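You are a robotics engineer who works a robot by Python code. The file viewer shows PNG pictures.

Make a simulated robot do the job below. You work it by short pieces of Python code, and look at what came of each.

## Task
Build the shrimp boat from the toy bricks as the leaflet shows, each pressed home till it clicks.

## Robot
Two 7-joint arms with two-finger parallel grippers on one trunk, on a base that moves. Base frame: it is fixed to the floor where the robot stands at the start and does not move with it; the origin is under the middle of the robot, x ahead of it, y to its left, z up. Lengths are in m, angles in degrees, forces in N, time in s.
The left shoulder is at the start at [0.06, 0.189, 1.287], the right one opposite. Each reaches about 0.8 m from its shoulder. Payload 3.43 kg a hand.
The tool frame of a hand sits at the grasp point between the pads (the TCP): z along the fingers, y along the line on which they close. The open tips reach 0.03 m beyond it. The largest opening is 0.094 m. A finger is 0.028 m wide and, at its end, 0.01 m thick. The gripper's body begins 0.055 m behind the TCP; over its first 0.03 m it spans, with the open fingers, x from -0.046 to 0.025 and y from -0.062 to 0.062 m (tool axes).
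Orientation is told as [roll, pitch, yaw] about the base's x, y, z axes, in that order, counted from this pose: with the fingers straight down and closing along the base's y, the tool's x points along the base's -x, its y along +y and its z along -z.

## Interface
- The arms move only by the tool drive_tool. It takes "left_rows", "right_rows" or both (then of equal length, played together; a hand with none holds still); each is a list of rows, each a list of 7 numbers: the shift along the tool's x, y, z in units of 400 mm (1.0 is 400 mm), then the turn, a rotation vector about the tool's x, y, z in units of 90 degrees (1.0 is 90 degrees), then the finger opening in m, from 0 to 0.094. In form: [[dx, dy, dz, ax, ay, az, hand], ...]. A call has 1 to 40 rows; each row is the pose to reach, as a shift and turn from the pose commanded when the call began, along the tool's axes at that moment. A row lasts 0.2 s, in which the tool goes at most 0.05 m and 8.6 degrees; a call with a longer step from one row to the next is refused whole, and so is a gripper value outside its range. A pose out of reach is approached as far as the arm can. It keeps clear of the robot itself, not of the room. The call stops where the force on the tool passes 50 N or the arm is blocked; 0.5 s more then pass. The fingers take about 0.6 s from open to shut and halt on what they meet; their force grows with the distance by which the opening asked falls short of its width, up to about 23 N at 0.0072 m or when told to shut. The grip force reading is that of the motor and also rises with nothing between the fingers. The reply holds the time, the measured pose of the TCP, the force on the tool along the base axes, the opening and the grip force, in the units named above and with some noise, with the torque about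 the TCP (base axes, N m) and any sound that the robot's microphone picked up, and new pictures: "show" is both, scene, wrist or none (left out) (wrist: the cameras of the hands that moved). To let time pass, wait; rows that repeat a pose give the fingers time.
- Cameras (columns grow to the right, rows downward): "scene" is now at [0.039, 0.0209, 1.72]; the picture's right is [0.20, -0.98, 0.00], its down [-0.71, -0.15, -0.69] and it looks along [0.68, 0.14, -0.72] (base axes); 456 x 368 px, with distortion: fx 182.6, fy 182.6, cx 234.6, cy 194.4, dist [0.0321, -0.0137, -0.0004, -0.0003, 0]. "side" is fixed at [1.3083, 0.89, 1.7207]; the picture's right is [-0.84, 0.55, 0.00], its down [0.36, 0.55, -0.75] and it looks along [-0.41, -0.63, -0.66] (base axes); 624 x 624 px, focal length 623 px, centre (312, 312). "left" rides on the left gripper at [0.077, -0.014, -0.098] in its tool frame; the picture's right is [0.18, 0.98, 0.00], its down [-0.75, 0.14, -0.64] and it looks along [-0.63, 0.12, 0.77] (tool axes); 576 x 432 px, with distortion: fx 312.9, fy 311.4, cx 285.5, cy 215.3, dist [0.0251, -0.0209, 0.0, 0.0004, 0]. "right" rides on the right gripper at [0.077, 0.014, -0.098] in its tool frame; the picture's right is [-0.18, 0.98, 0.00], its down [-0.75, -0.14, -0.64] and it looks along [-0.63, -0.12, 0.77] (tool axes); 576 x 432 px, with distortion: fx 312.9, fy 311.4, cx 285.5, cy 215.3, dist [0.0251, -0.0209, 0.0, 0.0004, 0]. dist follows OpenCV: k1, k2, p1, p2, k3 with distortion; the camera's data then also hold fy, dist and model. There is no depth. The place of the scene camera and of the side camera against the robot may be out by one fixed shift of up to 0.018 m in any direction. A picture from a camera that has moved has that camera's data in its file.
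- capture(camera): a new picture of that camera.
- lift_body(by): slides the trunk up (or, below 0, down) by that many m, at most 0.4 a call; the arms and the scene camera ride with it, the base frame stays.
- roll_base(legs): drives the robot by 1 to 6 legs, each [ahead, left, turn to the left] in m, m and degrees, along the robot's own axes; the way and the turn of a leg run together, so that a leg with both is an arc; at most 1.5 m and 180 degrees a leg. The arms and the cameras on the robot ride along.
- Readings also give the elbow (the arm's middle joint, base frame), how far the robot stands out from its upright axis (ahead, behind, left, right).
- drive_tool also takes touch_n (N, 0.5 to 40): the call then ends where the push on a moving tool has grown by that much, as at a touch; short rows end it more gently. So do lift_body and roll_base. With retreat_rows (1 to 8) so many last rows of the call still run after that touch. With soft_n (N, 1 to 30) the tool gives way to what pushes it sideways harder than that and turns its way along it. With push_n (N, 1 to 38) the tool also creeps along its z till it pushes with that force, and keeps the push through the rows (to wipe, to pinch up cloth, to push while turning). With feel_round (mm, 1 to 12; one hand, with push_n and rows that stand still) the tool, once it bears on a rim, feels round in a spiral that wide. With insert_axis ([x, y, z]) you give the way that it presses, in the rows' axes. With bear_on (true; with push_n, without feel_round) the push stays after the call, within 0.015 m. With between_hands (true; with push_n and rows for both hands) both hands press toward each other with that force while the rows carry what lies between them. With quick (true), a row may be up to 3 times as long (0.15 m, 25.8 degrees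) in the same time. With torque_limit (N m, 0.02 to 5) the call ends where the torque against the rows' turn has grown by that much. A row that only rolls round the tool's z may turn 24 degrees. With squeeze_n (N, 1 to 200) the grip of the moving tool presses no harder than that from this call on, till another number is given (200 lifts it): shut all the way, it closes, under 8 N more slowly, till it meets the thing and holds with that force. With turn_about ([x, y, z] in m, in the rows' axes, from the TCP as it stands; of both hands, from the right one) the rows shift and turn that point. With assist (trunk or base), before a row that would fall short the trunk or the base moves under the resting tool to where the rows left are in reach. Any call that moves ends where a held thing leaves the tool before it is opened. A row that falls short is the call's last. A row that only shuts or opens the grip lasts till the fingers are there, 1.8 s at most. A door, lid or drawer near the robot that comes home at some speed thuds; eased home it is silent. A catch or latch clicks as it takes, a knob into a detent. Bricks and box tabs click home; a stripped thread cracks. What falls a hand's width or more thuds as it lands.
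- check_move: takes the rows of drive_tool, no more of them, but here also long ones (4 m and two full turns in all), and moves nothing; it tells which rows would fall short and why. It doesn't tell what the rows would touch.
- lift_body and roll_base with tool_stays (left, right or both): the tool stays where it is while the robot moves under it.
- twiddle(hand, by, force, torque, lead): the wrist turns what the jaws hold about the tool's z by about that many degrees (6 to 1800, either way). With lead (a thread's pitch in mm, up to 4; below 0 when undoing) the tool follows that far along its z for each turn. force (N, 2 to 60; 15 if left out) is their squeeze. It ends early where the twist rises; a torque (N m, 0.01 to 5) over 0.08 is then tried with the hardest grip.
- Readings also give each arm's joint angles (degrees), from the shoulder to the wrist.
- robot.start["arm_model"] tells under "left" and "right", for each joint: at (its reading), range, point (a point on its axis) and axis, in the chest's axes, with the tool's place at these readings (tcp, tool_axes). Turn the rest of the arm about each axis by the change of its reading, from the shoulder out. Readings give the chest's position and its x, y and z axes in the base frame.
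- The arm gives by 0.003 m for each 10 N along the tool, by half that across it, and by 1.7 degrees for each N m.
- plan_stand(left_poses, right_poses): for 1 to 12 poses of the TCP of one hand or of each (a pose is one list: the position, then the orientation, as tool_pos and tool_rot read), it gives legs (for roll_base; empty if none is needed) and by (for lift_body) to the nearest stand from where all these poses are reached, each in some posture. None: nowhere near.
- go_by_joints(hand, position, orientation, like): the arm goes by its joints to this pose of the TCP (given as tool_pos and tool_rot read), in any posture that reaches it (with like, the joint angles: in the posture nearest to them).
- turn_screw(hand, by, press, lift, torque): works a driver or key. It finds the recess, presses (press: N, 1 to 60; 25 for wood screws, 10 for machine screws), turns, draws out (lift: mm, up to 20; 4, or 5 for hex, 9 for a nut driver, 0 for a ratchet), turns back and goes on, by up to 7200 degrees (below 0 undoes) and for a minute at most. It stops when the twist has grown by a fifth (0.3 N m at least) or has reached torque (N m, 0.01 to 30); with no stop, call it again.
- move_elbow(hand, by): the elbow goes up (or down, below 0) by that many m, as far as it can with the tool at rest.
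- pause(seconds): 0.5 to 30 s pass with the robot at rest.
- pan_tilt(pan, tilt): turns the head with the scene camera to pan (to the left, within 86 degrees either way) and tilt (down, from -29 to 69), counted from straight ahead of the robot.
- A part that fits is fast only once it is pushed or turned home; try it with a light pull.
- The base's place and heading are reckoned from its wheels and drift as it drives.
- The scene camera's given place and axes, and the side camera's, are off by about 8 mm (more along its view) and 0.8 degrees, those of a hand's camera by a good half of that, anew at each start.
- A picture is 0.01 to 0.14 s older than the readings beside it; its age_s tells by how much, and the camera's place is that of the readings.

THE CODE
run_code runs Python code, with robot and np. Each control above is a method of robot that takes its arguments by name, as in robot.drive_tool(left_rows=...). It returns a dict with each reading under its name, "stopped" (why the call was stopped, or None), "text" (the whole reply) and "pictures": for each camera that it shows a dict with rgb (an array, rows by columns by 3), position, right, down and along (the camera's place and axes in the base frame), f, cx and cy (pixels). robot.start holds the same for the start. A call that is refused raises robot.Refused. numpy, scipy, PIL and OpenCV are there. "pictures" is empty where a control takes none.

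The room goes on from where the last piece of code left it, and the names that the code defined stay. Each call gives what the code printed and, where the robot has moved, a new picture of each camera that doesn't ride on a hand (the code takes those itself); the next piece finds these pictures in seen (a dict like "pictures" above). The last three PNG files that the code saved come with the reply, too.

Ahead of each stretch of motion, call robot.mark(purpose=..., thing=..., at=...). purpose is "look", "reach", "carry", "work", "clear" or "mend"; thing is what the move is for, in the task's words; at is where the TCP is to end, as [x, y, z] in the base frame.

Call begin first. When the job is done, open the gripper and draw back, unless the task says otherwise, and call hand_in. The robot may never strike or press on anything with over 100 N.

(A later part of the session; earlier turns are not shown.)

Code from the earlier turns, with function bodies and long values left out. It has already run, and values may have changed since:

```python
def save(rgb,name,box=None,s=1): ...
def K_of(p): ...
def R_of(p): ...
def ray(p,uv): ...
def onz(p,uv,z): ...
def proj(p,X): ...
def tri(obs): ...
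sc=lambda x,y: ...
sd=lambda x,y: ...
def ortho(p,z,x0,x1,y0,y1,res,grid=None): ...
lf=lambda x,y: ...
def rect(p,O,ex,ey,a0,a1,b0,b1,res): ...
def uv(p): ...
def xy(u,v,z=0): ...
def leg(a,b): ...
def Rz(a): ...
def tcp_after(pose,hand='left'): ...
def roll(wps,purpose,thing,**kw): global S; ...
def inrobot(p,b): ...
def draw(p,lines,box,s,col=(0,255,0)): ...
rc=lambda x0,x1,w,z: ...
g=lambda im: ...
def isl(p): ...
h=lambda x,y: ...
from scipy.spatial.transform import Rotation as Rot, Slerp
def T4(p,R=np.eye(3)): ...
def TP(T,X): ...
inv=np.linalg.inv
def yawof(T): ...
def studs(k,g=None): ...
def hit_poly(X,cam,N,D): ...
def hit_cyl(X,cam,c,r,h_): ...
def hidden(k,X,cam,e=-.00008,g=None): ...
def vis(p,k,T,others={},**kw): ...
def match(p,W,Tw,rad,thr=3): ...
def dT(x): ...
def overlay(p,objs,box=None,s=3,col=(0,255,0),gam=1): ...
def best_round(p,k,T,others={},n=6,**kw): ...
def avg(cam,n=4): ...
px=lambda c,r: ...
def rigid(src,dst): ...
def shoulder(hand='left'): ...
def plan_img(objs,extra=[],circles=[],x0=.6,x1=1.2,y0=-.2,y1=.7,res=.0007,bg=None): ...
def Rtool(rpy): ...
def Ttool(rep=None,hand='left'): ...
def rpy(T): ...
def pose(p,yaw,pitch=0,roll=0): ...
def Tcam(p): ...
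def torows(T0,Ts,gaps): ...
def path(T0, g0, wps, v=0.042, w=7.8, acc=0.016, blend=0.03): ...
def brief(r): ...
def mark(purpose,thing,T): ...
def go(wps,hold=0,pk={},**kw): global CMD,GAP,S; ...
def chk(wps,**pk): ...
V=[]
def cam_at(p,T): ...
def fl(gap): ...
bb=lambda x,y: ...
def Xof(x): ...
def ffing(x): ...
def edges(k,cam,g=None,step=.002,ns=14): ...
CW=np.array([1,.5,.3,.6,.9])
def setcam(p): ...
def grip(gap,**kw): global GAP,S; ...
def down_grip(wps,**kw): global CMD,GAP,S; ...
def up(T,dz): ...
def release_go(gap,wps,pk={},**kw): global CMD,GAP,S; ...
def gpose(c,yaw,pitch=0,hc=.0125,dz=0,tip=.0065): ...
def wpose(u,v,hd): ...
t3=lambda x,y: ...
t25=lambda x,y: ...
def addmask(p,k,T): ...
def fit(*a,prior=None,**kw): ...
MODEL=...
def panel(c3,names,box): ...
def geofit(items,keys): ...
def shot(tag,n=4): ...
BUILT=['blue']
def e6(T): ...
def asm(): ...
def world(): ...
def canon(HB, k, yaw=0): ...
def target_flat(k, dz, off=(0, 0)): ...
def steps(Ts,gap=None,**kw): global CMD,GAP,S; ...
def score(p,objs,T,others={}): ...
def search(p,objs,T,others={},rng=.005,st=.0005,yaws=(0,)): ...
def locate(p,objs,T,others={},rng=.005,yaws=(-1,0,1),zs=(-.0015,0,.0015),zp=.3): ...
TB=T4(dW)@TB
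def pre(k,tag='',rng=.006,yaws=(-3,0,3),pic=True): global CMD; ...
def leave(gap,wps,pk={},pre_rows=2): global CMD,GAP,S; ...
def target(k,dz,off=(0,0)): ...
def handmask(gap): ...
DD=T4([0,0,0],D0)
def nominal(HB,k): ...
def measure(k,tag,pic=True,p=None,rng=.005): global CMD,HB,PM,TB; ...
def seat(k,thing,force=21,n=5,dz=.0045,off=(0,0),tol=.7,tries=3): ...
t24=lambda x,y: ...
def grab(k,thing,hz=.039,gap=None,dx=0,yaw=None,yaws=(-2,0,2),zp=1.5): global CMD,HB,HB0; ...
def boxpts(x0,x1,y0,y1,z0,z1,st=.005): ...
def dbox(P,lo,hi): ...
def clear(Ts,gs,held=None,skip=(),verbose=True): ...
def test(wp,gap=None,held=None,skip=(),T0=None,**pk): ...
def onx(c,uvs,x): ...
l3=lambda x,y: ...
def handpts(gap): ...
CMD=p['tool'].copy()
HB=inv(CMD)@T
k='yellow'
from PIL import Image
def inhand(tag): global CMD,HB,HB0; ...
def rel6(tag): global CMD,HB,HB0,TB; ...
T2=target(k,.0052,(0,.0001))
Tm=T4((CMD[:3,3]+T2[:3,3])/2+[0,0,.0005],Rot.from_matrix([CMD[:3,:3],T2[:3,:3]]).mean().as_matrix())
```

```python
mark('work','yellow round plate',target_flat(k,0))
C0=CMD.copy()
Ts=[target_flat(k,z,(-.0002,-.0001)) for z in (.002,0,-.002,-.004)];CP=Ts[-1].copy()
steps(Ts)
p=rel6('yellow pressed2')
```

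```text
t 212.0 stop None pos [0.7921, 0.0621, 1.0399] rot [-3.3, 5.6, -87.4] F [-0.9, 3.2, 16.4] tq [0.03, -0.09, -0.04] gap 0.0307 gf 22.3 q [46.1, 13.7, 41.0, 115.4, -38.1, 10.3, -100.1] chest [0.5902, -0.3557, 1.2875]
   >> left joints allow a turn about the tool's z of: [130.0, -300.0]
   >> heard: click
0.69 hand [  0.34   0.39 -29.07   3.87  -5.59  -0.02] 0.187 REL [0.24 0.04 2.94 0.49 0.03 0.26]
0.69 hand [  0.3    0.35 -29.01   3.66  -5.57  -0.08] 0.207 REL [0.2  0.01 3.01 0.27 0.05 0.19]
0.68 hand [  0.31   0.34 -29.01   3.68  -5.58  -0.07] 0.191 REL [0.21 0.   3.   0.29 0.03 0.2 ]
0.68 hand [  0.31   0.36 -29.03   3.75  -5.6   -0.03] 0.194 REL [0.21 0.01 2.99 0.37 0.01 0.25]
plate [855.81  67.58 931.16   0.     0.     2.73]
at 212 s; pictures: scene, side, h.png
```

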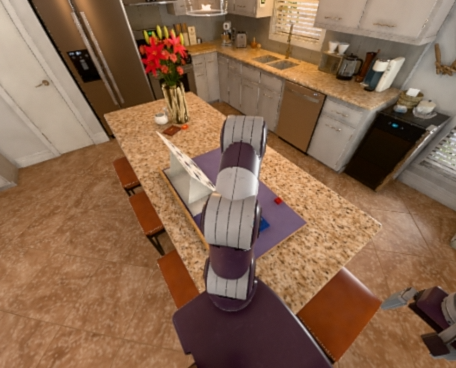

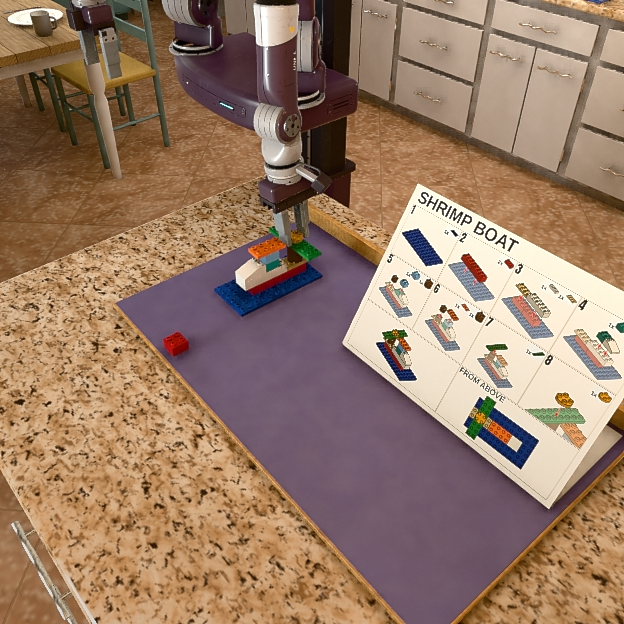

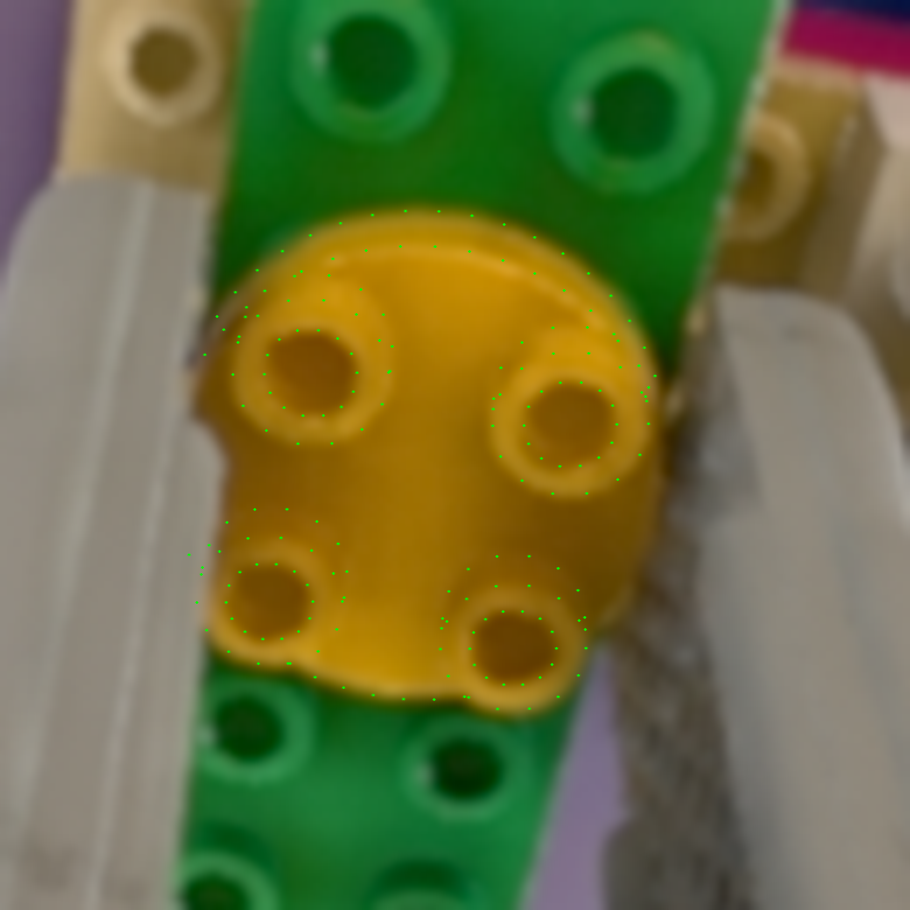

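```python
pm=addmask(p,k,p['tool']@HB)
Wd={j:TB@MODEL[j] for j in BUILT}
for j in ('green','tan','blue'):
    T=fit(pm,j,Wd[j],{a:b for a,b in Wd.items() if a!=j},dof=range(6),rads=(3,2,1.5,1.2));print(j,e6(inv(Wd[j])@T),fit.info['n'],fit.info['mad'])
cen=TP(TB@MODEL[k],[0,0,0]);yw=yawof(TB@MODEL[k])
Tp=pose(cen+[0,0,.053],yw)
mark('mend','yellow round plate',Tp)
A=up(CP,.0055)
def mix(Ta,Tb,s):
    return T4((1-s)*Ta[:3,3]+s*Tb[:3,3],Rot.from_matrix([Ta[:3,:3],Tb[:3,:3]]).mean([1-s+1e-9,s+1e-9]).as_matrix())
B=up(C0,.023)
Ts=[A,A,A,up(C0,.006),up(C0,.016),B,up(mix(B,Tp,.4),.002),up(mix(B,Tp,.8),.001),Tp]
gs=[.0355]*6+[.024,.012,.006]
rows=torows(CP,Ts,gs);print(robot.check_move(left_rows=rows)['text'],e6(B),e6(Tp))
S=robot.drive_tool(left_rows=rows);brief(S);GAP=.006;CMD=Ttool()
p=shot('yellow released',n=8);CMD=p['tool'].copy()
save(overlay(p,{},(90,0,490,300),3,gam=.75),'l.png')
```

```text
green [0.01 0.07 0.1  0.02 0.15 0.04] 361 0.205
tan [-0.32 -0.18 -0.7   0.48 -0.03 -0.27] 73 0.174
blue [-0.11 -0.16  0.7  -1.1  -0.01 -0.03] 689 0.202
every row is in reach [ 792.41   63.18 1064.51 -176.27   -5.27   92.6 ] [ 791.88   64.54 1060.96  180.      0.     92.73]
t 214.2 stop None pos [0.7937, 0.0663, 1.0607] rot [0.2, 0.1, -87.2] F [0.3, 0.0, 0.3] tq [0.02, -0.02, 0.01] gap 0.0064 gf 0.1 q [51.3, 26.4, 13.7, 130.8, 0.2, 8.8, -143.1] chest [0.5913, -0.3553, 1.2869]
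   >> left joints allow a turn about the tool's z of: [30.0, -320.0]
   >> heard: pop
at 214 s; pictures: scene, side, l.png
```

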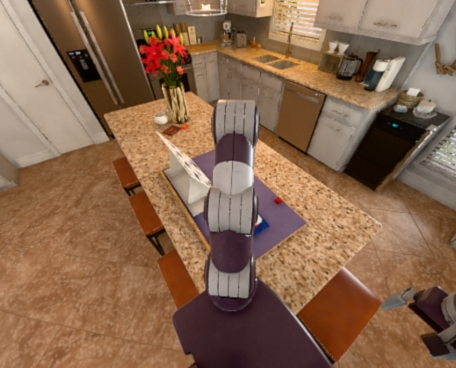

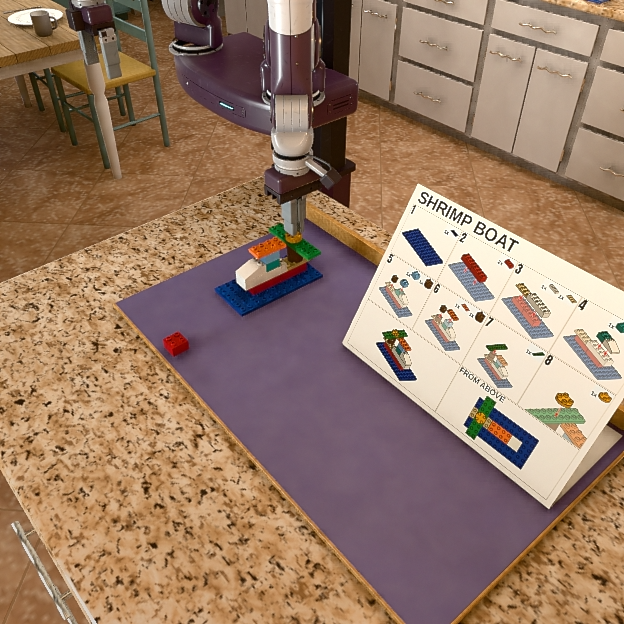

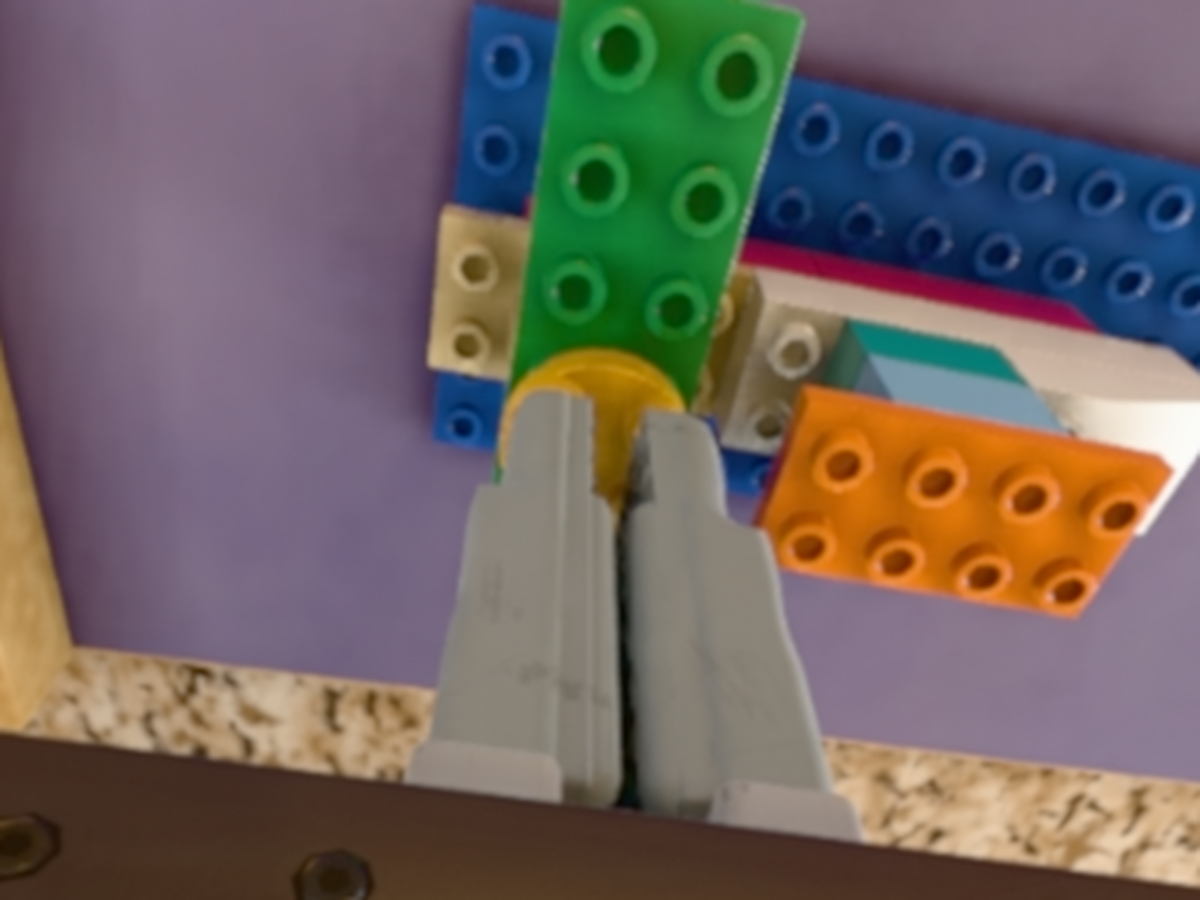

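```python
def state(p,js=('green','tan','blue','orange'),ydof=(0,1,2),z0=.003):
    global TB
    Y=TB@MODEL[k]@T4([0,0,z0])
    TB=locate(addmask(p,k,Y),asm(),TB,rng=.004);print('plate',e6(TB),fit.info['mad'],fit.info['score'])
    Wd={j:TB@MODEL[j] for j in BUILT if j!=k};Y=TB@MODEL[k]@T4([0,0,z0])
    for j in js:
        T=fit(p,j,Wd[j],{**{a:b for a,b in Wd.items() if a!=j},k:Y},dof=range(6),rads=(3,2,1.5,1.2));print(j,e6(inv(Wd[j])@T),fit.info['n'],fit.info['mad'])
    T=fit(p,k,Y,Wd,dof=ydof,rads=(3,2,1.5,1.2),prior=np.array([1,1,.3,1,1,1]));print(k,e6(inv(TB@MODEL[k])@T),fit.info['n'],fit.info['mad'])
    print('tcp in yellow seat frame',e6(inv(TB@MODEL[k])@p['tool']@DD))
    save(overlay(p,{**Wd,k:T},(90,0,490,300),3,gam=.75),'l.png')
state(p)
```

```text
plate [855.72  67.71 931.16   0.     0.     2.52] 0.269 0.62
green [ 0.3   2.48 -3.67  5.83  0.32  0.8 ] 144 0.438
tan [-0.26 -0.17 -0.08 -0.13  0.53 -0.26] 129 0.186
blue [ 0.03 -0.2   0.3  -0.66 -0.17  0.02] 714 0.232
orange [ 0.29 -0.   -0.37  0.03 -0.3  -0.17] 309 0.198
yellow [-0.79  1.2   1.86  0.    0.    0.  ] 24 0.126
tcp in yellow seat frame [-0.8   1.64 52.72  0.21  0.08  0.27]
at 214 s; pictures: l.png
```

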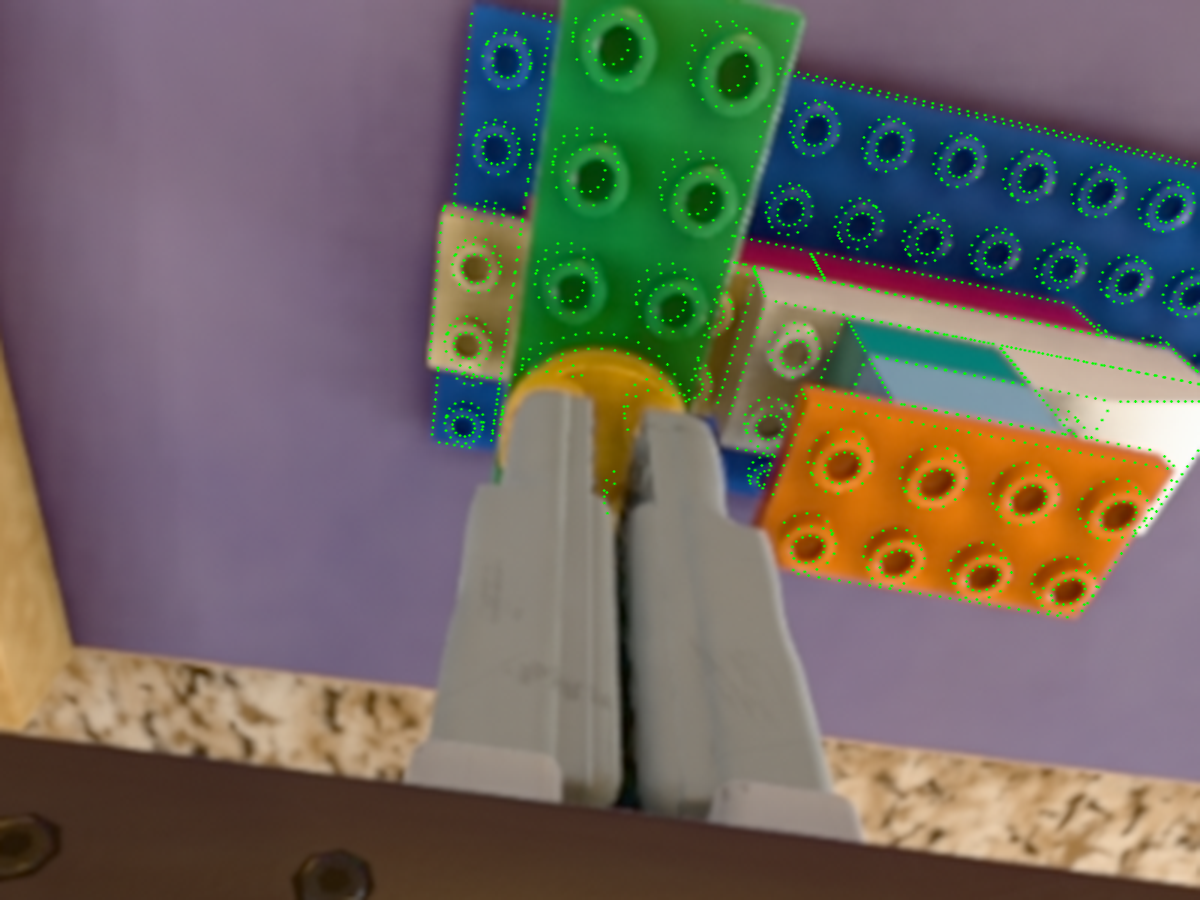

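```python
Wd={j:TB@MODEL[j] for j in BUILT};Y=TB@MODEL[k]@T4([0,.001,.003])
oth={**{a:b for a,b in Wd.items() if a!='green'},k:Y}
for dy in (.0008,.0012,.0016):
    for ro in (0,-2,-4):
        T=fit(p,'green',Wd['green']@T4([0,dy,.0005],Rot.from_euler('x',ro,degrees=True).as_matrix()),oth,dof=range(6),rads=(2,1.5,1.2));print(e6(inv(Wd['green'])@T),fit.info['n'],fit.info['mad'],round(score(p,'green',T,oth),2))
s=avg('side',8)
Image.fromarray(np.clip(s['rgb'],0,255).astype('uint8')).crop((225,205,335,315)).resize((990,990),Image.BICUBIC).save('s.png')
```

```text
[ 0.88  1.54  0.57 -1.9  -0.11  0.2 ] 243 0.266 0.73
[ 0.54  1.72  0.63 -0.72  0.9   0.26] 244 0.177 0.78
[ 0.6   1.74  0.67 -0.54  0.69  0.23] 244 0.171 0.79
[ 0.55  1.76  0.63 -0.53  0.84  0.26] 243 0.16 0.79
[ 0.62  1.76  0.61 -0.39  0.66  0.21] 243 0.152 0.79
[ 0.62  1.76  0.62 -0.41  0.63  0.21] 244 0.149 0.79
[ 0.65  1.77  0.71 -0.27  0.47  0.2 ] 239 0.153 0.79
[ 0.62  1.76  0.62 -0.39  0.63  0.2 ] 241 0.159 0.79
[ 0.67  1.76  0.65 -0.35  0.46  0.17] 241 0.151 0.79
at 214 s; pictures: s.png
```

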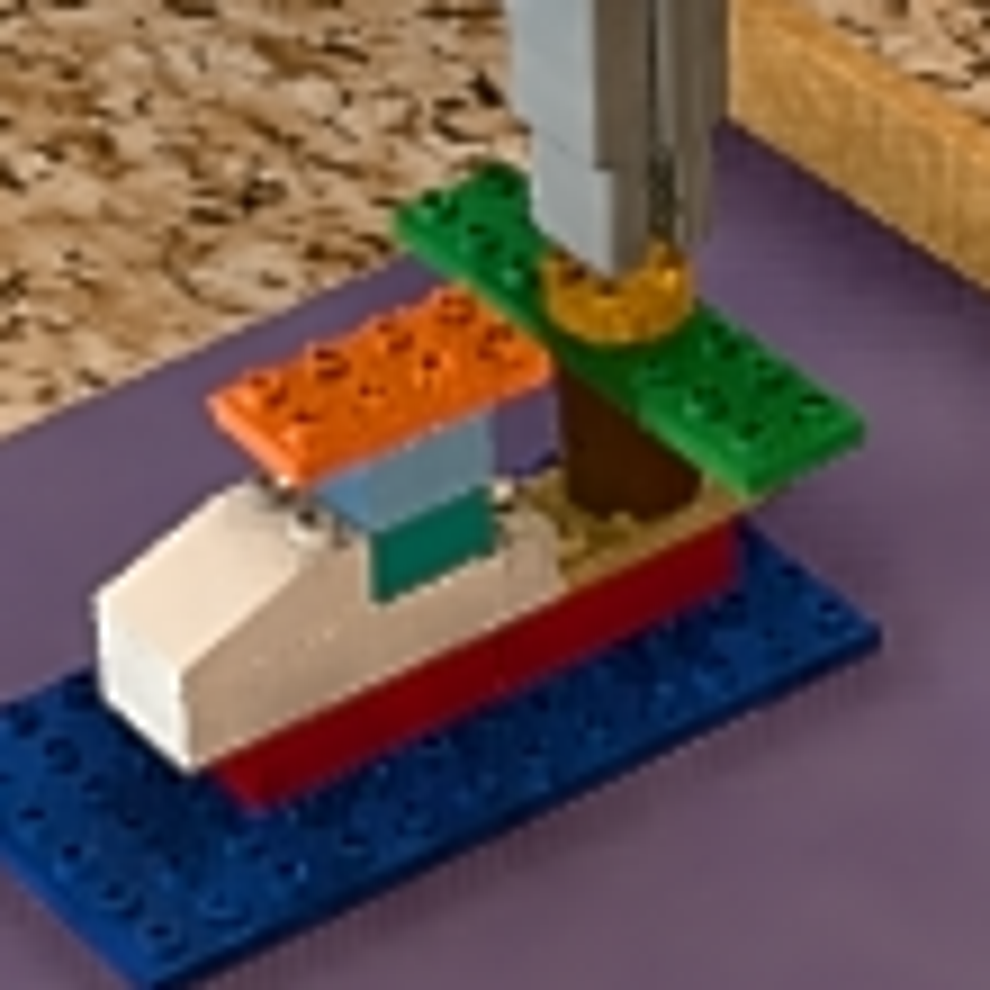

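```python
Tg_=T.copy()
for dy in (.001,.002,.003):
    Ty=fit(p,k,TB@MODEL[k]@T4([.0007,dy,.0036]),{**Wd,'green':Tg_},dof=(1,2),rads=(2,1.5,1.2));print(e6(inv(TB@MODEL[k])@Ty),fit.info['n'],fit.info['mad'],round(score(p,k,Ty,{}),2))
R=(TB@MODEL[k])[:3,:3];d=R@np.array([-.0008,-.0022,0])
mark('work','yellow round plate',T4(d+[0,0,-.0086])@CMD)
C1=CMD.copy()
steps([T4(d*s_)@C1 for s_ in (0,0,.35,.7,1,1,1)],push_n=30)
p=shot('yellow toppress',n=8);CMD=p['tool'].copy();state(p,z0=0.)
```

```text
[0.7  1.2  4.19 0.   0.   0.  ] 32 0.306 0.58
[0.7  1.23 4.12 0.   0.   0.  ] 30 0.236 0.58
[0.7  1.52 4.13 0.   0.   0.  ] 24 0.234 0.53
t 215.8 stop None pos [0.7909, 0.0666, 1.0485] rot [0.4, 0.3, -87.2] F [-1.3, 1.9, 31.0] tq [-0.11, 0.03, 0.01] gap 0.0071 gf 1.1 q [51.7, 28.5, 15.0, 129.6, 0.2, 6.4, -143.3] chest [0.5888, -0.3576, 1.287]
   >> left_mean force: [-0.62, 2.22, 28.3]
   >> left joints allow a turn about the tool's z of: [30.0, -320.0]
   >> heard: click, click
plate [854.87  68.21 931.33   0.     0.     2.59] 0.251 0.69
green [ 0.01  0.35 -0.31  1.35  0.05  0.23] 210 0.171
tan [-0.15 -0.22 -0.45  0.07  0.73 -0.25] 115 0.142
blue [ 0.14 -0.21  0.13 -0.65 -0.13  0.02] 723 0.224
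orange [ 0.39 -0.11 -0.49  0.21 -0.21 -0.21] 297 0.173
yellow [-0.11  0.01 -0.49  0.    0.   -0.  ] 5 0.082
tcp in yellow seat frame [-1.35  0.35 40.46  0.35  0.41  0.27]
at 216 s; pictures: scene, side, l.png
```

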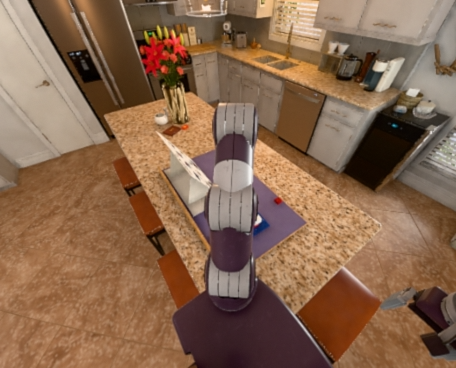

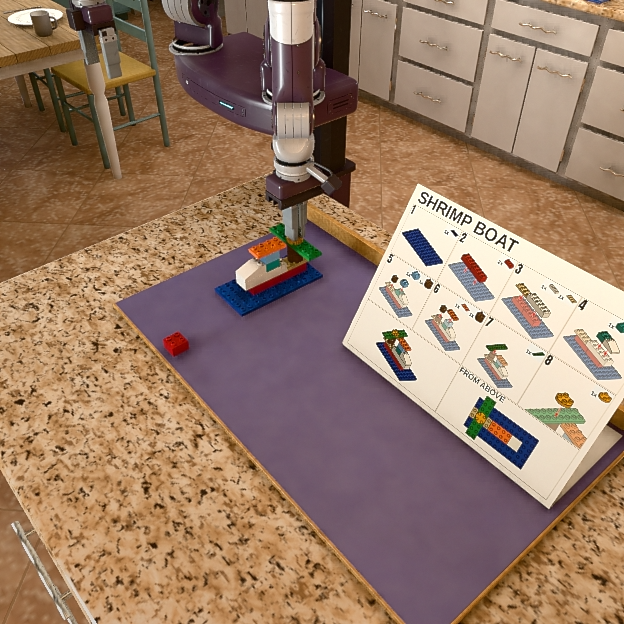

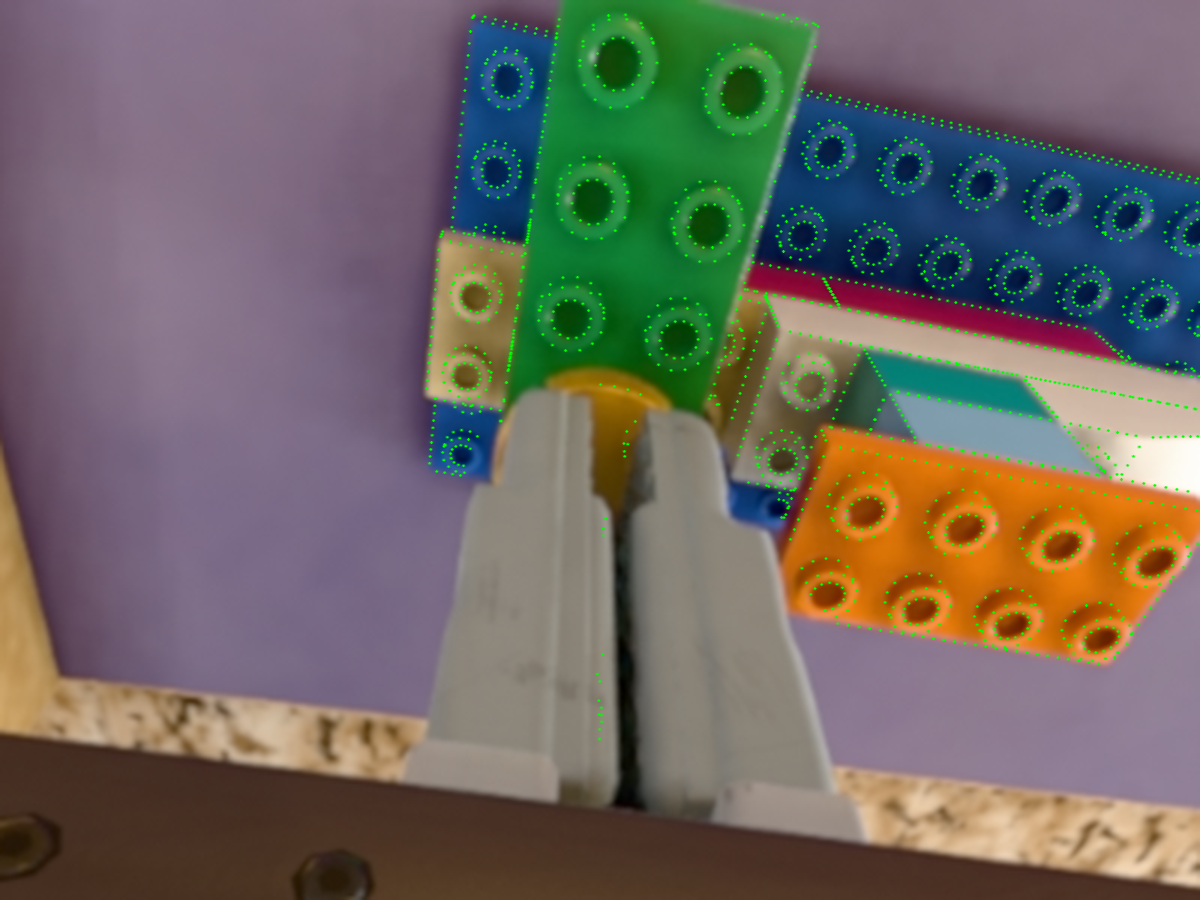

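```python
BUILT.append(k) if k not in BUILT else None
C=up(CMD,-.0128)
Ts=[T4([.00012,0,.006])@C]+[T4([.00025,0,z])@C for z in (.015,.029,.044,.056,.062)]
gs=[.006,.006,.012,.035,.055,.07]
mark('clear','yellow round plate',Ts[-1])
S=robot.drive_tool(left_rows=torows(C,Ts,gs));brief(S);GAP=.07;CMD=Ttool()
p=shot('final1',n=10);CMD=p['tool'].copy();state(p,z0=0.,ydof=range(6))
```

```text
t 217.4 stop None pos [0.7899, 0.0687, 1.0999] rot [0.2, 0.2, -87.2] F [0.1, -0.5, -0.4] tq [0.0, -0.04, 0.02] gap 0.0692 gf 0.0 q [51.9, 20.0, 10.9, 132.4, 0.2, 16.4, -143.6] chest [0.5908, -0.3537, 1.2868]
   >> left joints allow a turn about the tool's z of: [30.0, -310.0]
plate [854.97  68.04 931.33   0.     0.     2.58] 0.3 0.66
green [-0.25  0.31  0.35  1.23  0.37  0.17] 432 0.228
tan [-0.34 -0.25 -0.24 -0.22  0.75 -0.23] 140 0.157
blue [-0.12  0.02 -0.18  0.5   0.45 -0.07] 814 0.273
orange [ 0.43 -0.19 -0.66 -0.05 -0.17 -0.3 ] 254 0.2
yellow [-0.33 -0.09  0.88 -0.24 -0.14 -0.01] 173 0.146
tcp in yellow seat frame [-2.91 -0.05 91.63  0.18  0.19  0.28]
at 217 s; pictures: scene, side, l.png
```

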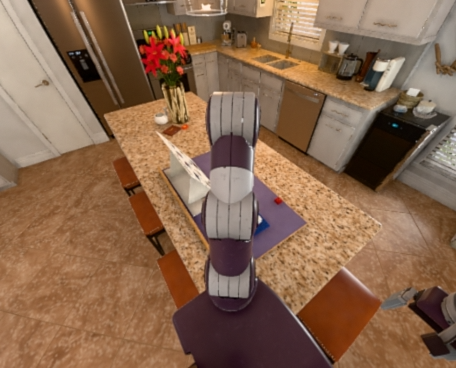

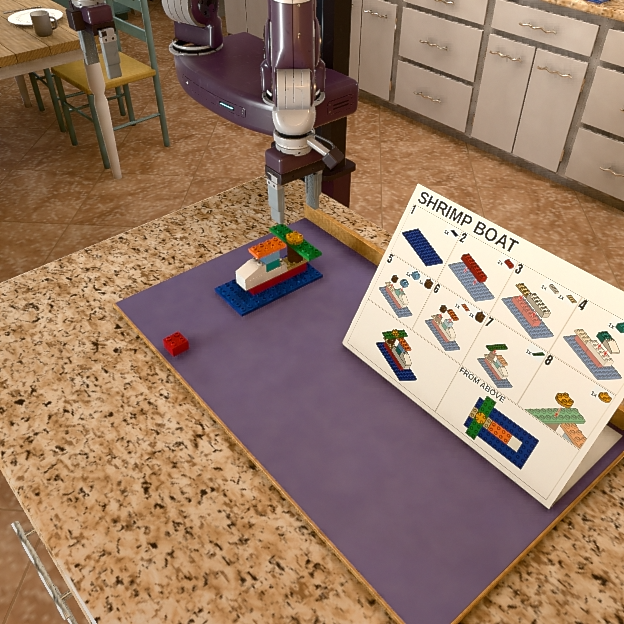

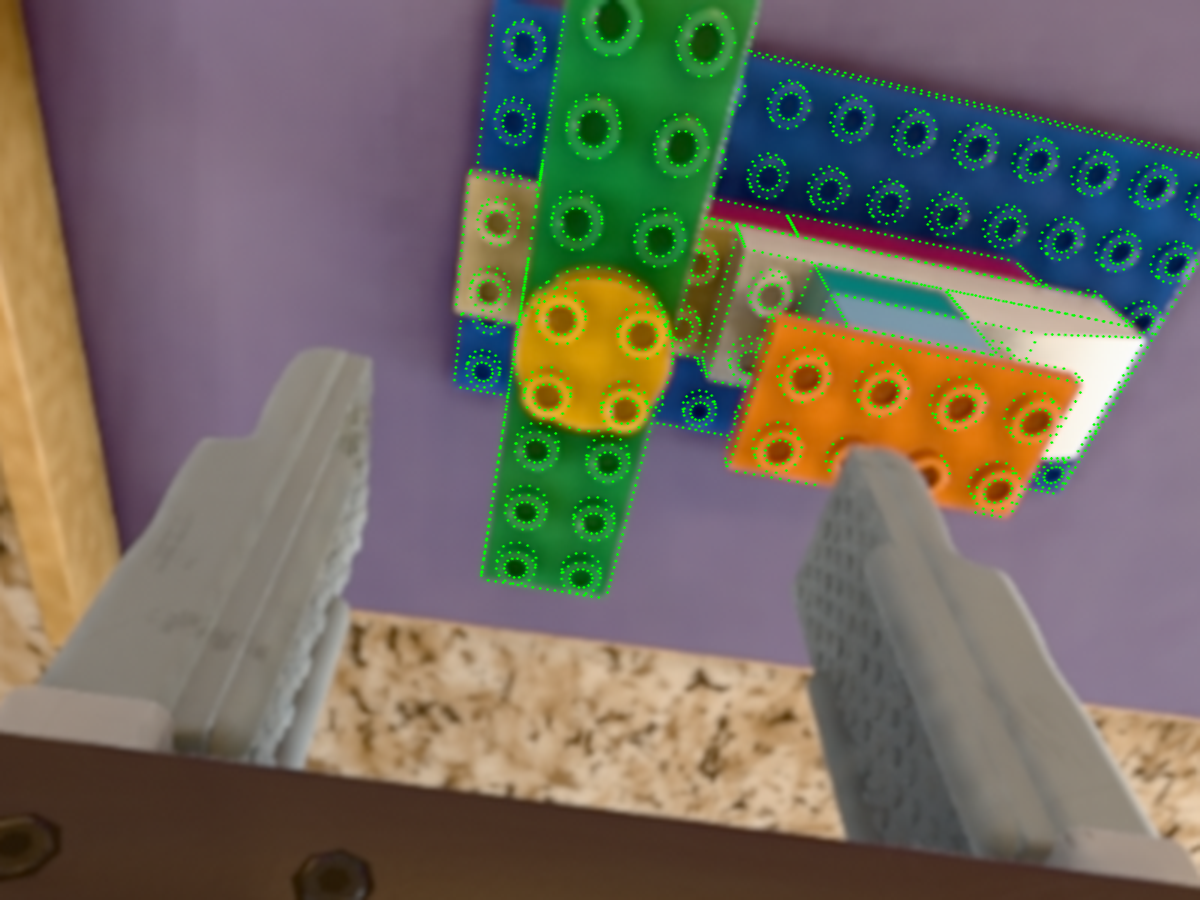

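```python
for v in V:
    if v['tag'] in ('green pressed','yellow over','yellow low','yellow seat','yellow pressed1','yellow shifted','yellow levelled','yellow centred','yellow centred2','yellow pressed2','final1'):
        held=v['tag'].startswith('yellow')
        Y=v['tool']@(v['HB'] if 'HB' in v and held else HB) if held else TB@MODEL['yellow']
        objs=BUILT[:]
        BUILT.remove('yellow');A_=asm();BUILT.append('yellow')
        pm=addmask(v,'yellow',Y) if v['tag']!='green pressed' else v
        Tb=locate(pm,A_,TB,rng=.004);Tb=fit(pm,A_,Tb,dof=range(6),rads=(1.5,1.2))
        Wd={j:Tb@MODEL[j] for j in BUILT if j!='yellow'}
        T=fit(pm,'green',Wd['green'],{a:b for a,b in Wd.items() if a!='green'},dof=range(6),rads=(2,1.5,1.2));print(v['tag'],e6(inv(Wd['green'])@T),fit.info['n'],fit.info['mad'],e6(Tb)[3:])
```

```text
green pressed [ 0.04 -0.06 -0.14 -0.03 -0.03 -0.11] 489 0.225 [0.05 0.03 3.02]
yellow over [ 0.25  0.41 -0.58  1.64 -0.44 -0.04] 387 0.237 [-0.03  0.04  3.14]
yellow low [-0.08 -0.04  0.11  0.11  0.05 -0.07] 353 0.246 [-0.13  0.01  3.07]
yellow seat [-0.02 -0.06 -0.02 -0.13 -0.02 -0.08] 376 0.221 [-0.13  0.    3.07]
yellow pressed1 [ 0.   -0.05 -0.12 -0.11 -0.04 -0.1 ] 392 0.276 [-0.08  0.03  3.11]
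yellow shifted [-0.27 -0.19  0.24  0.29 -0.1  -0.06] 347 0.214 [-0.23 -0.16  2.89]
yellow levelled [-0.19 -0.14 -0.01  0.45 -0.33 -0.03] 312 0.209 [0.07 0.16 2.91]
yellow centred [-0.02 -0.08 -0.33  0.48 -0.5  -0.05] 372 0.229 [-0.25 -0.09  2.87]
yellow centred2 [-0.34 -0.17 -0.03  0.41 -0.81  0.05] 357 0.223 [-0.16 -0.08  2.57]
yellow pressed2 [0.02 0.04 0.04 0.02 0.14 0.06] 362 0.21 [0.04 0.06 2.7 ]
final1 [-0.27  0.23  0.34  1.18  0.54  0.19] 379 0.233 [-0.04  0.1   2.57]
at 217 s; pictures: none, as the robot has not moved
```

```python
CW0=CW.copy();CW[:]=[0.0,0,0,0,1.]
base_={j:MODEL[j] for j in BUILT if j not in('yellow','green')}
try:
  for v in V:
    if v['tag'] in ('green pressed','yellow over','yellow low','yellow seat','yellow pressed1','yellow shifted','yellow levelled','yellow centred2','yellow pressed2','yellow released','yellow toppress','final1'):
        held=v['tag'].startswith('yellow') and v['tag'] not in('yellow released','yellow toppress')
        Y=v['tool']@(v['HB'] if 'HB' in v and held else HB) if held else TB@MODEL['yellow']
        pm=addmask(v,'yellow',Y) if v['tag']!='green pressed' else v
        CW[:]=CW0;Tb=locate(pm,{**base_,'green':MODEL['green']},TB,rng=.004);CW[:]=[0,0,0,0,1.]
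        Tb=fit(pm,base_,Tb,{'green':Tb@MODEL['green']},dof=range(6),rads=(1.5,1.2))
        Wd={j:Tb@MODEL[j] for j in BUILT if j!='yellow'}
        T0=Wd['green']@T4([.0006,.0017,.0006]) if v['tag']=='yellow released' else Wd['green']
        T=fit(pm,'green',T0,{a:b for a,b in Wd.items() if a!='green'},dof=range(6),rads=(2,1.5,1.5));print(v['tag'],e6(inv(Wd['green'])@T),fit.info['n'],fit.info['mad'],e6(Tb)[3:])
        if v['tag']=='final1':
            Ty=fit(v,'yellow',Tb@MODEL['yellow'],dof=(1,2,5),rads=(2,1.5,1.5));print('   yellow',e6(inv(Tb@MODEL['yellow'])@Ty),'vs green',e6(inv(T@T4([0,0,.0096]))@Ty),fit.info['mad'])
finally: CW[:]=CW0
```

```text
green pressed [ 0.18  0.03 -0.38  0.19 -0.18 -0.08] 223 0.193 [-0.04  0.06  3.04]
yellow over [ 0.22 -0.05 -0.42 -0.09 -0.26 -0.16] 139 0.194 [-0.13  0.04  3.14]
yellow low [ 0.12  0.04 -0.21  0.23 -0.32 -0.13] 139 0.19 [-0.21 -0.02  3.11]
yellow seat [ 0.13  0.05 -0.35  0.06 -0.36 -0.14] 151 0.158 [-0.2  -0.01  3.13]
yellow pressed1 [ 0.17  0.06 -0.42 -0.01 -0.42 -0.08] 153 0.212 [-0.14  0.02  3.15]
yellow shifted [-0.3  -0.39  0.15  0.9  -0.63 -0.04] 140 0.201 [-0.11  0.01  2.88]
yellow levelled [-0.22 -0.45 -0.15  0.32 -0.79 -0.02] 135 0.149 [0.17 0.31 2.91]
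yellow centred2 [-0.3  -0.38 -0.27  0.17 -1.26  0.09] 154 0.194 [-0.13  0.01  2.57]
yellow pressed2 [ 0.33  0.15 -0.37 -0.31  0.03  0.13] 155 0.182 [-0.13  0.02  2.66]
yellow released [ 0.76  1.44  0.51 -1.82  1.11  0.12] 81 0.126 [-0.27 -0.01  2.51]
yellow toppress [ 0.21  0.06 -0.4   0.3   0.02  0.13] 84 0.145 [-0.18  0.    2.57]
final1 [ 0.27 -0.05 -0.49 -0.07 -0.32  0.07] 155 0.191 [-0.19  0.12  2.49]
   yellow [-0.   -0.05  0.28  0.    0.    0.07] vs green [-0.23 -0.01 -2.43  0.07  0.32 -0.01] 0.15
at 217 s; pictures: none, as the robot has not moved
```

```python
Te=T4([-.035,-.03,.11])@CMD
wp=[(Te,.094)]
r=test(wp,acc=.014)
mark('clear','shrimp boat',Te)
go(wp,pk=dict(acc=.014))
p=shot('final2',n=6)
save(overlay(p,{},(90,0,490,300),3,gam=.75),'l.png')
s=avg('side',8);im=Image.fromarray(np.clip(s['rgb'],0,255).astype('uint8'))
im.crop((205,205,335,335)).resize((910,910),Image.BICUBIC).save('s.png')
im.crop((335,175,624,515)).resize((1156,1360),Image.BICUBIC).save('leaf.png')
```

```text
clearance [('finger', 'orange', np.float64(52.4), 0.0), ('finger', 'lblue', np.float64(59.0), 0.0), ('finger', 'yellow', np.float64(61.3), 0.0), ('finger', 'green', np.float64(67.5), 0.0), ('finger', 'brownA', np.float64(73.7), 0.0), ('finger', 'teal', np.float64(78.1), 0.0)] of 6
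  every row is in reach
t 219.3 stop None pos [0.7561, 0.0375, 1.2099] rot [0.2, -0.2, -87.1] F [-0.1, 0.4, 0.2] tq [0.02, -0.01, 0.0] gap 0.0925 gf 0.0 q [54.6, -1.5, 2.6, 139.3, 0.3, 39.6, -146.3] chest [0.5898, -0.3545, 1.2834]
   >> left joints allow a turn about the tool's z of: [20.0, -320.0]
   rows 6 err mm [ 0.3 -0.6  0.1]
at 219 s; pictures: scene, side, l.png, s.png, leaf.png
```

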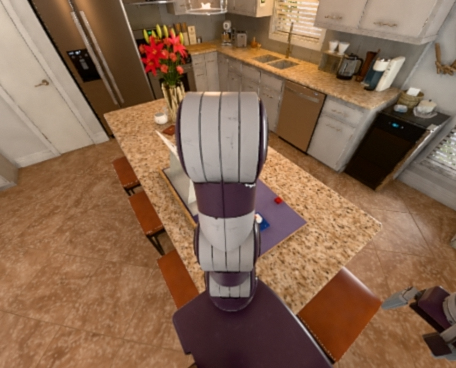

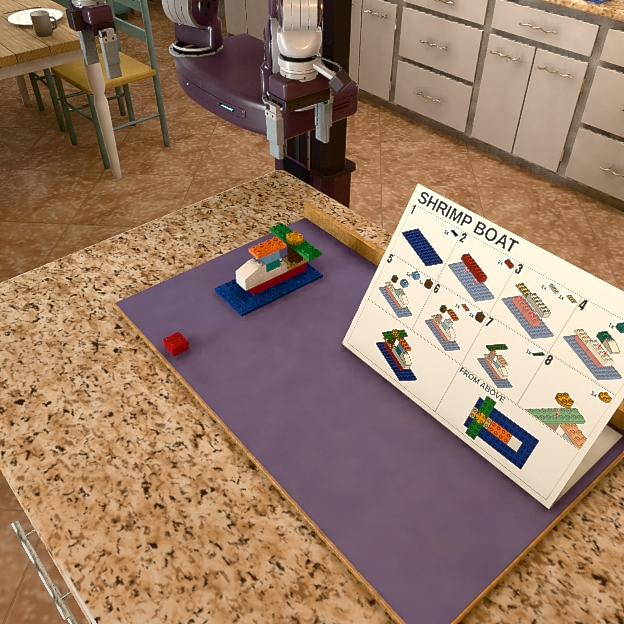

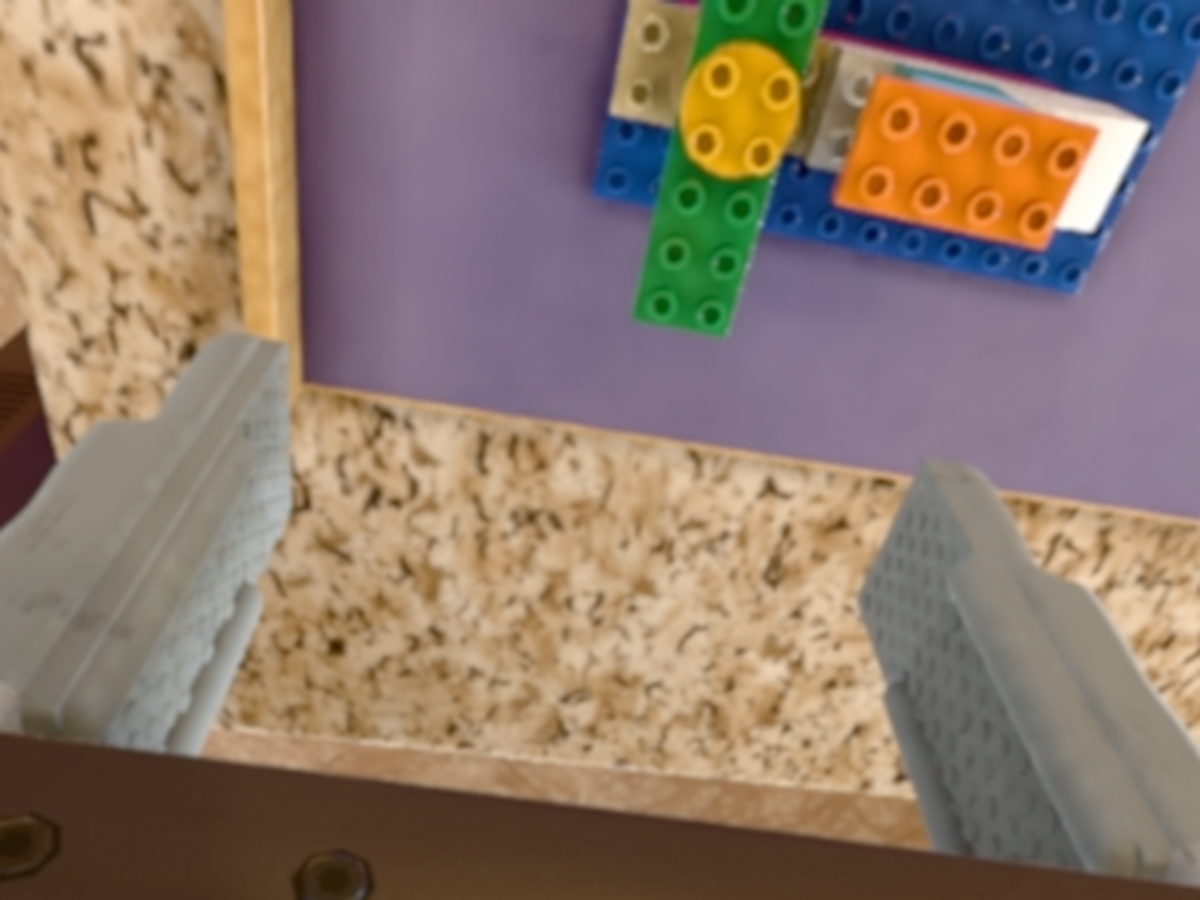

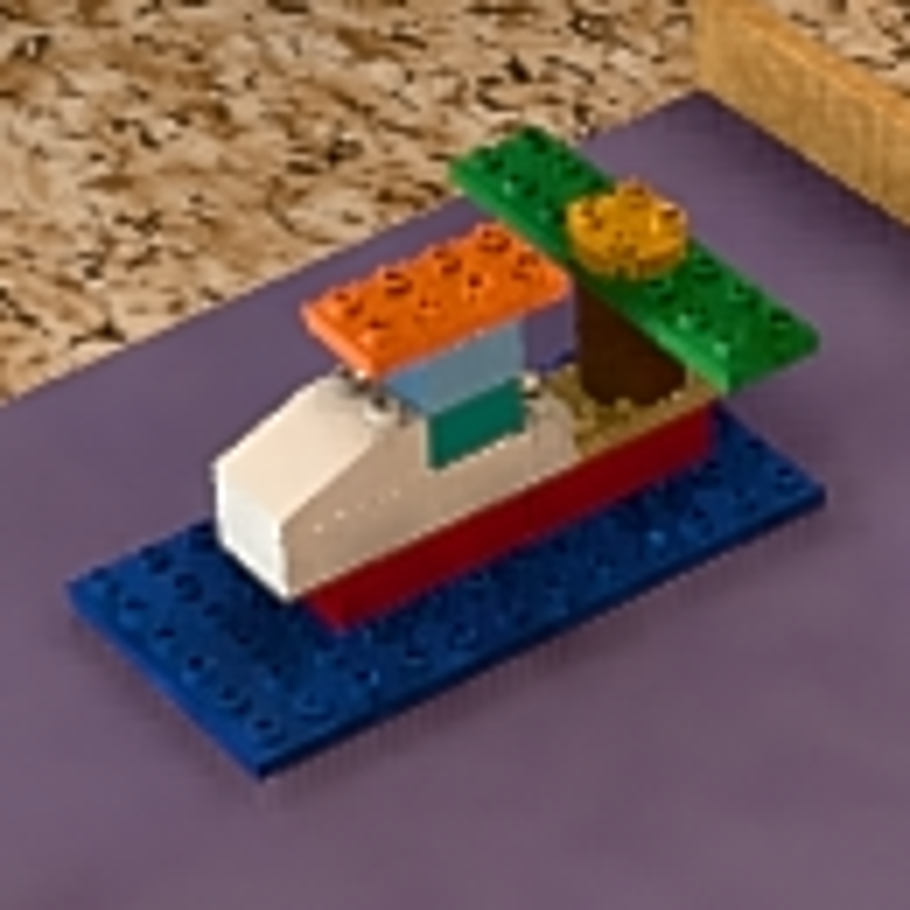

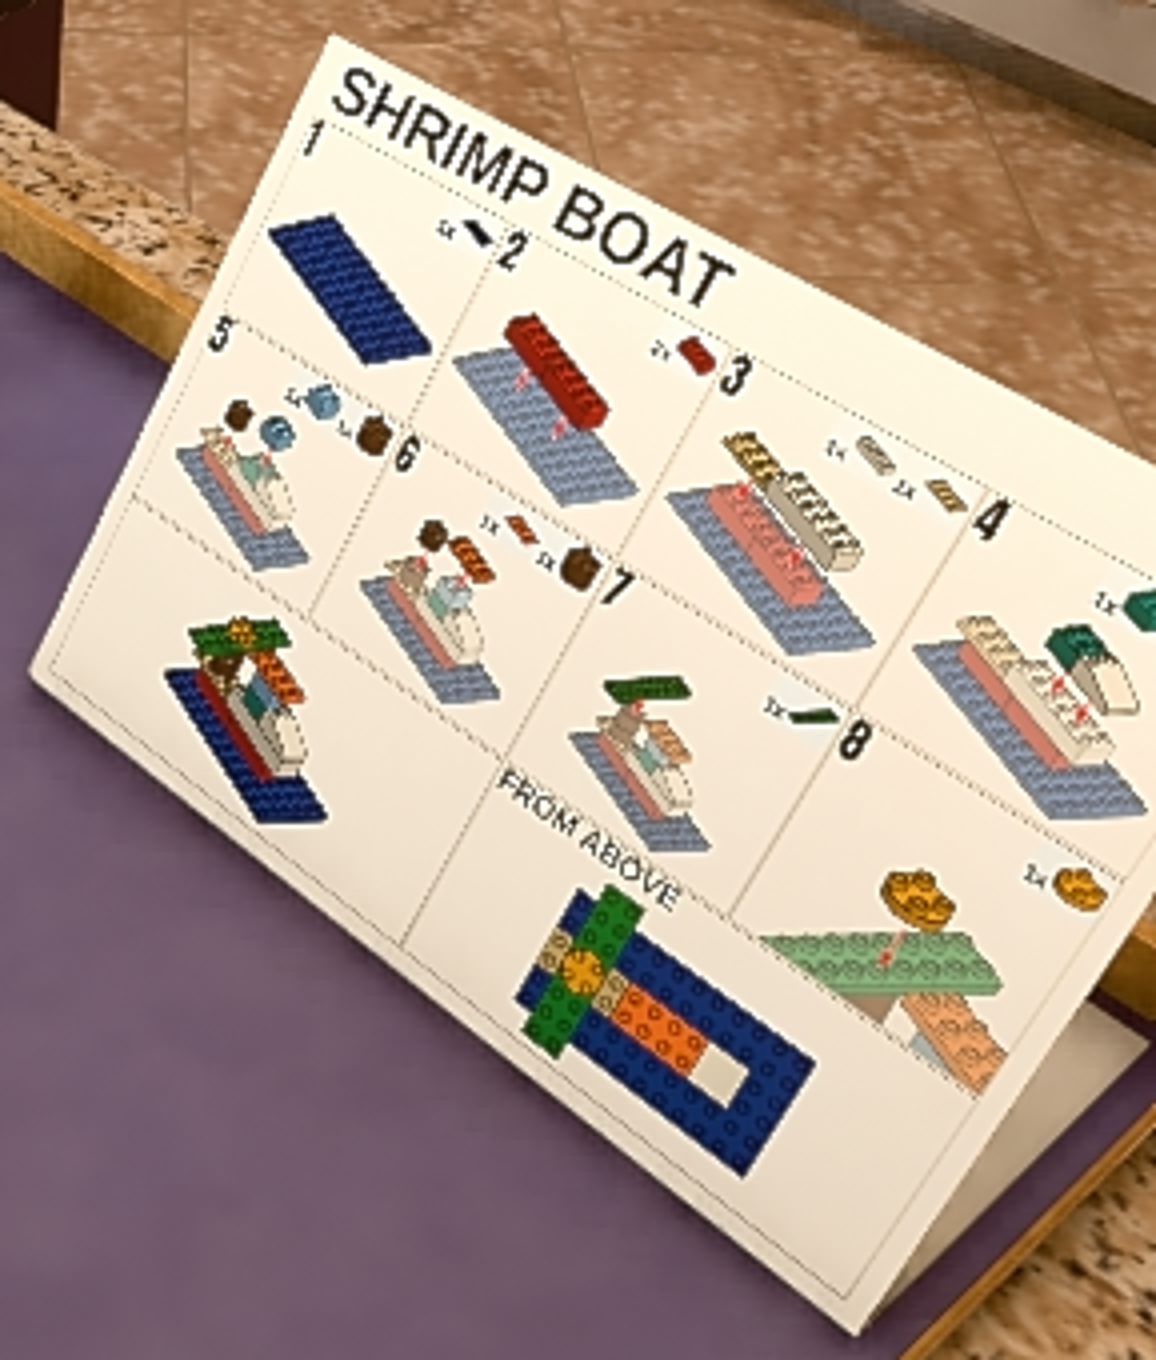

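Request:
hand_in()

```text
Handed in.
```

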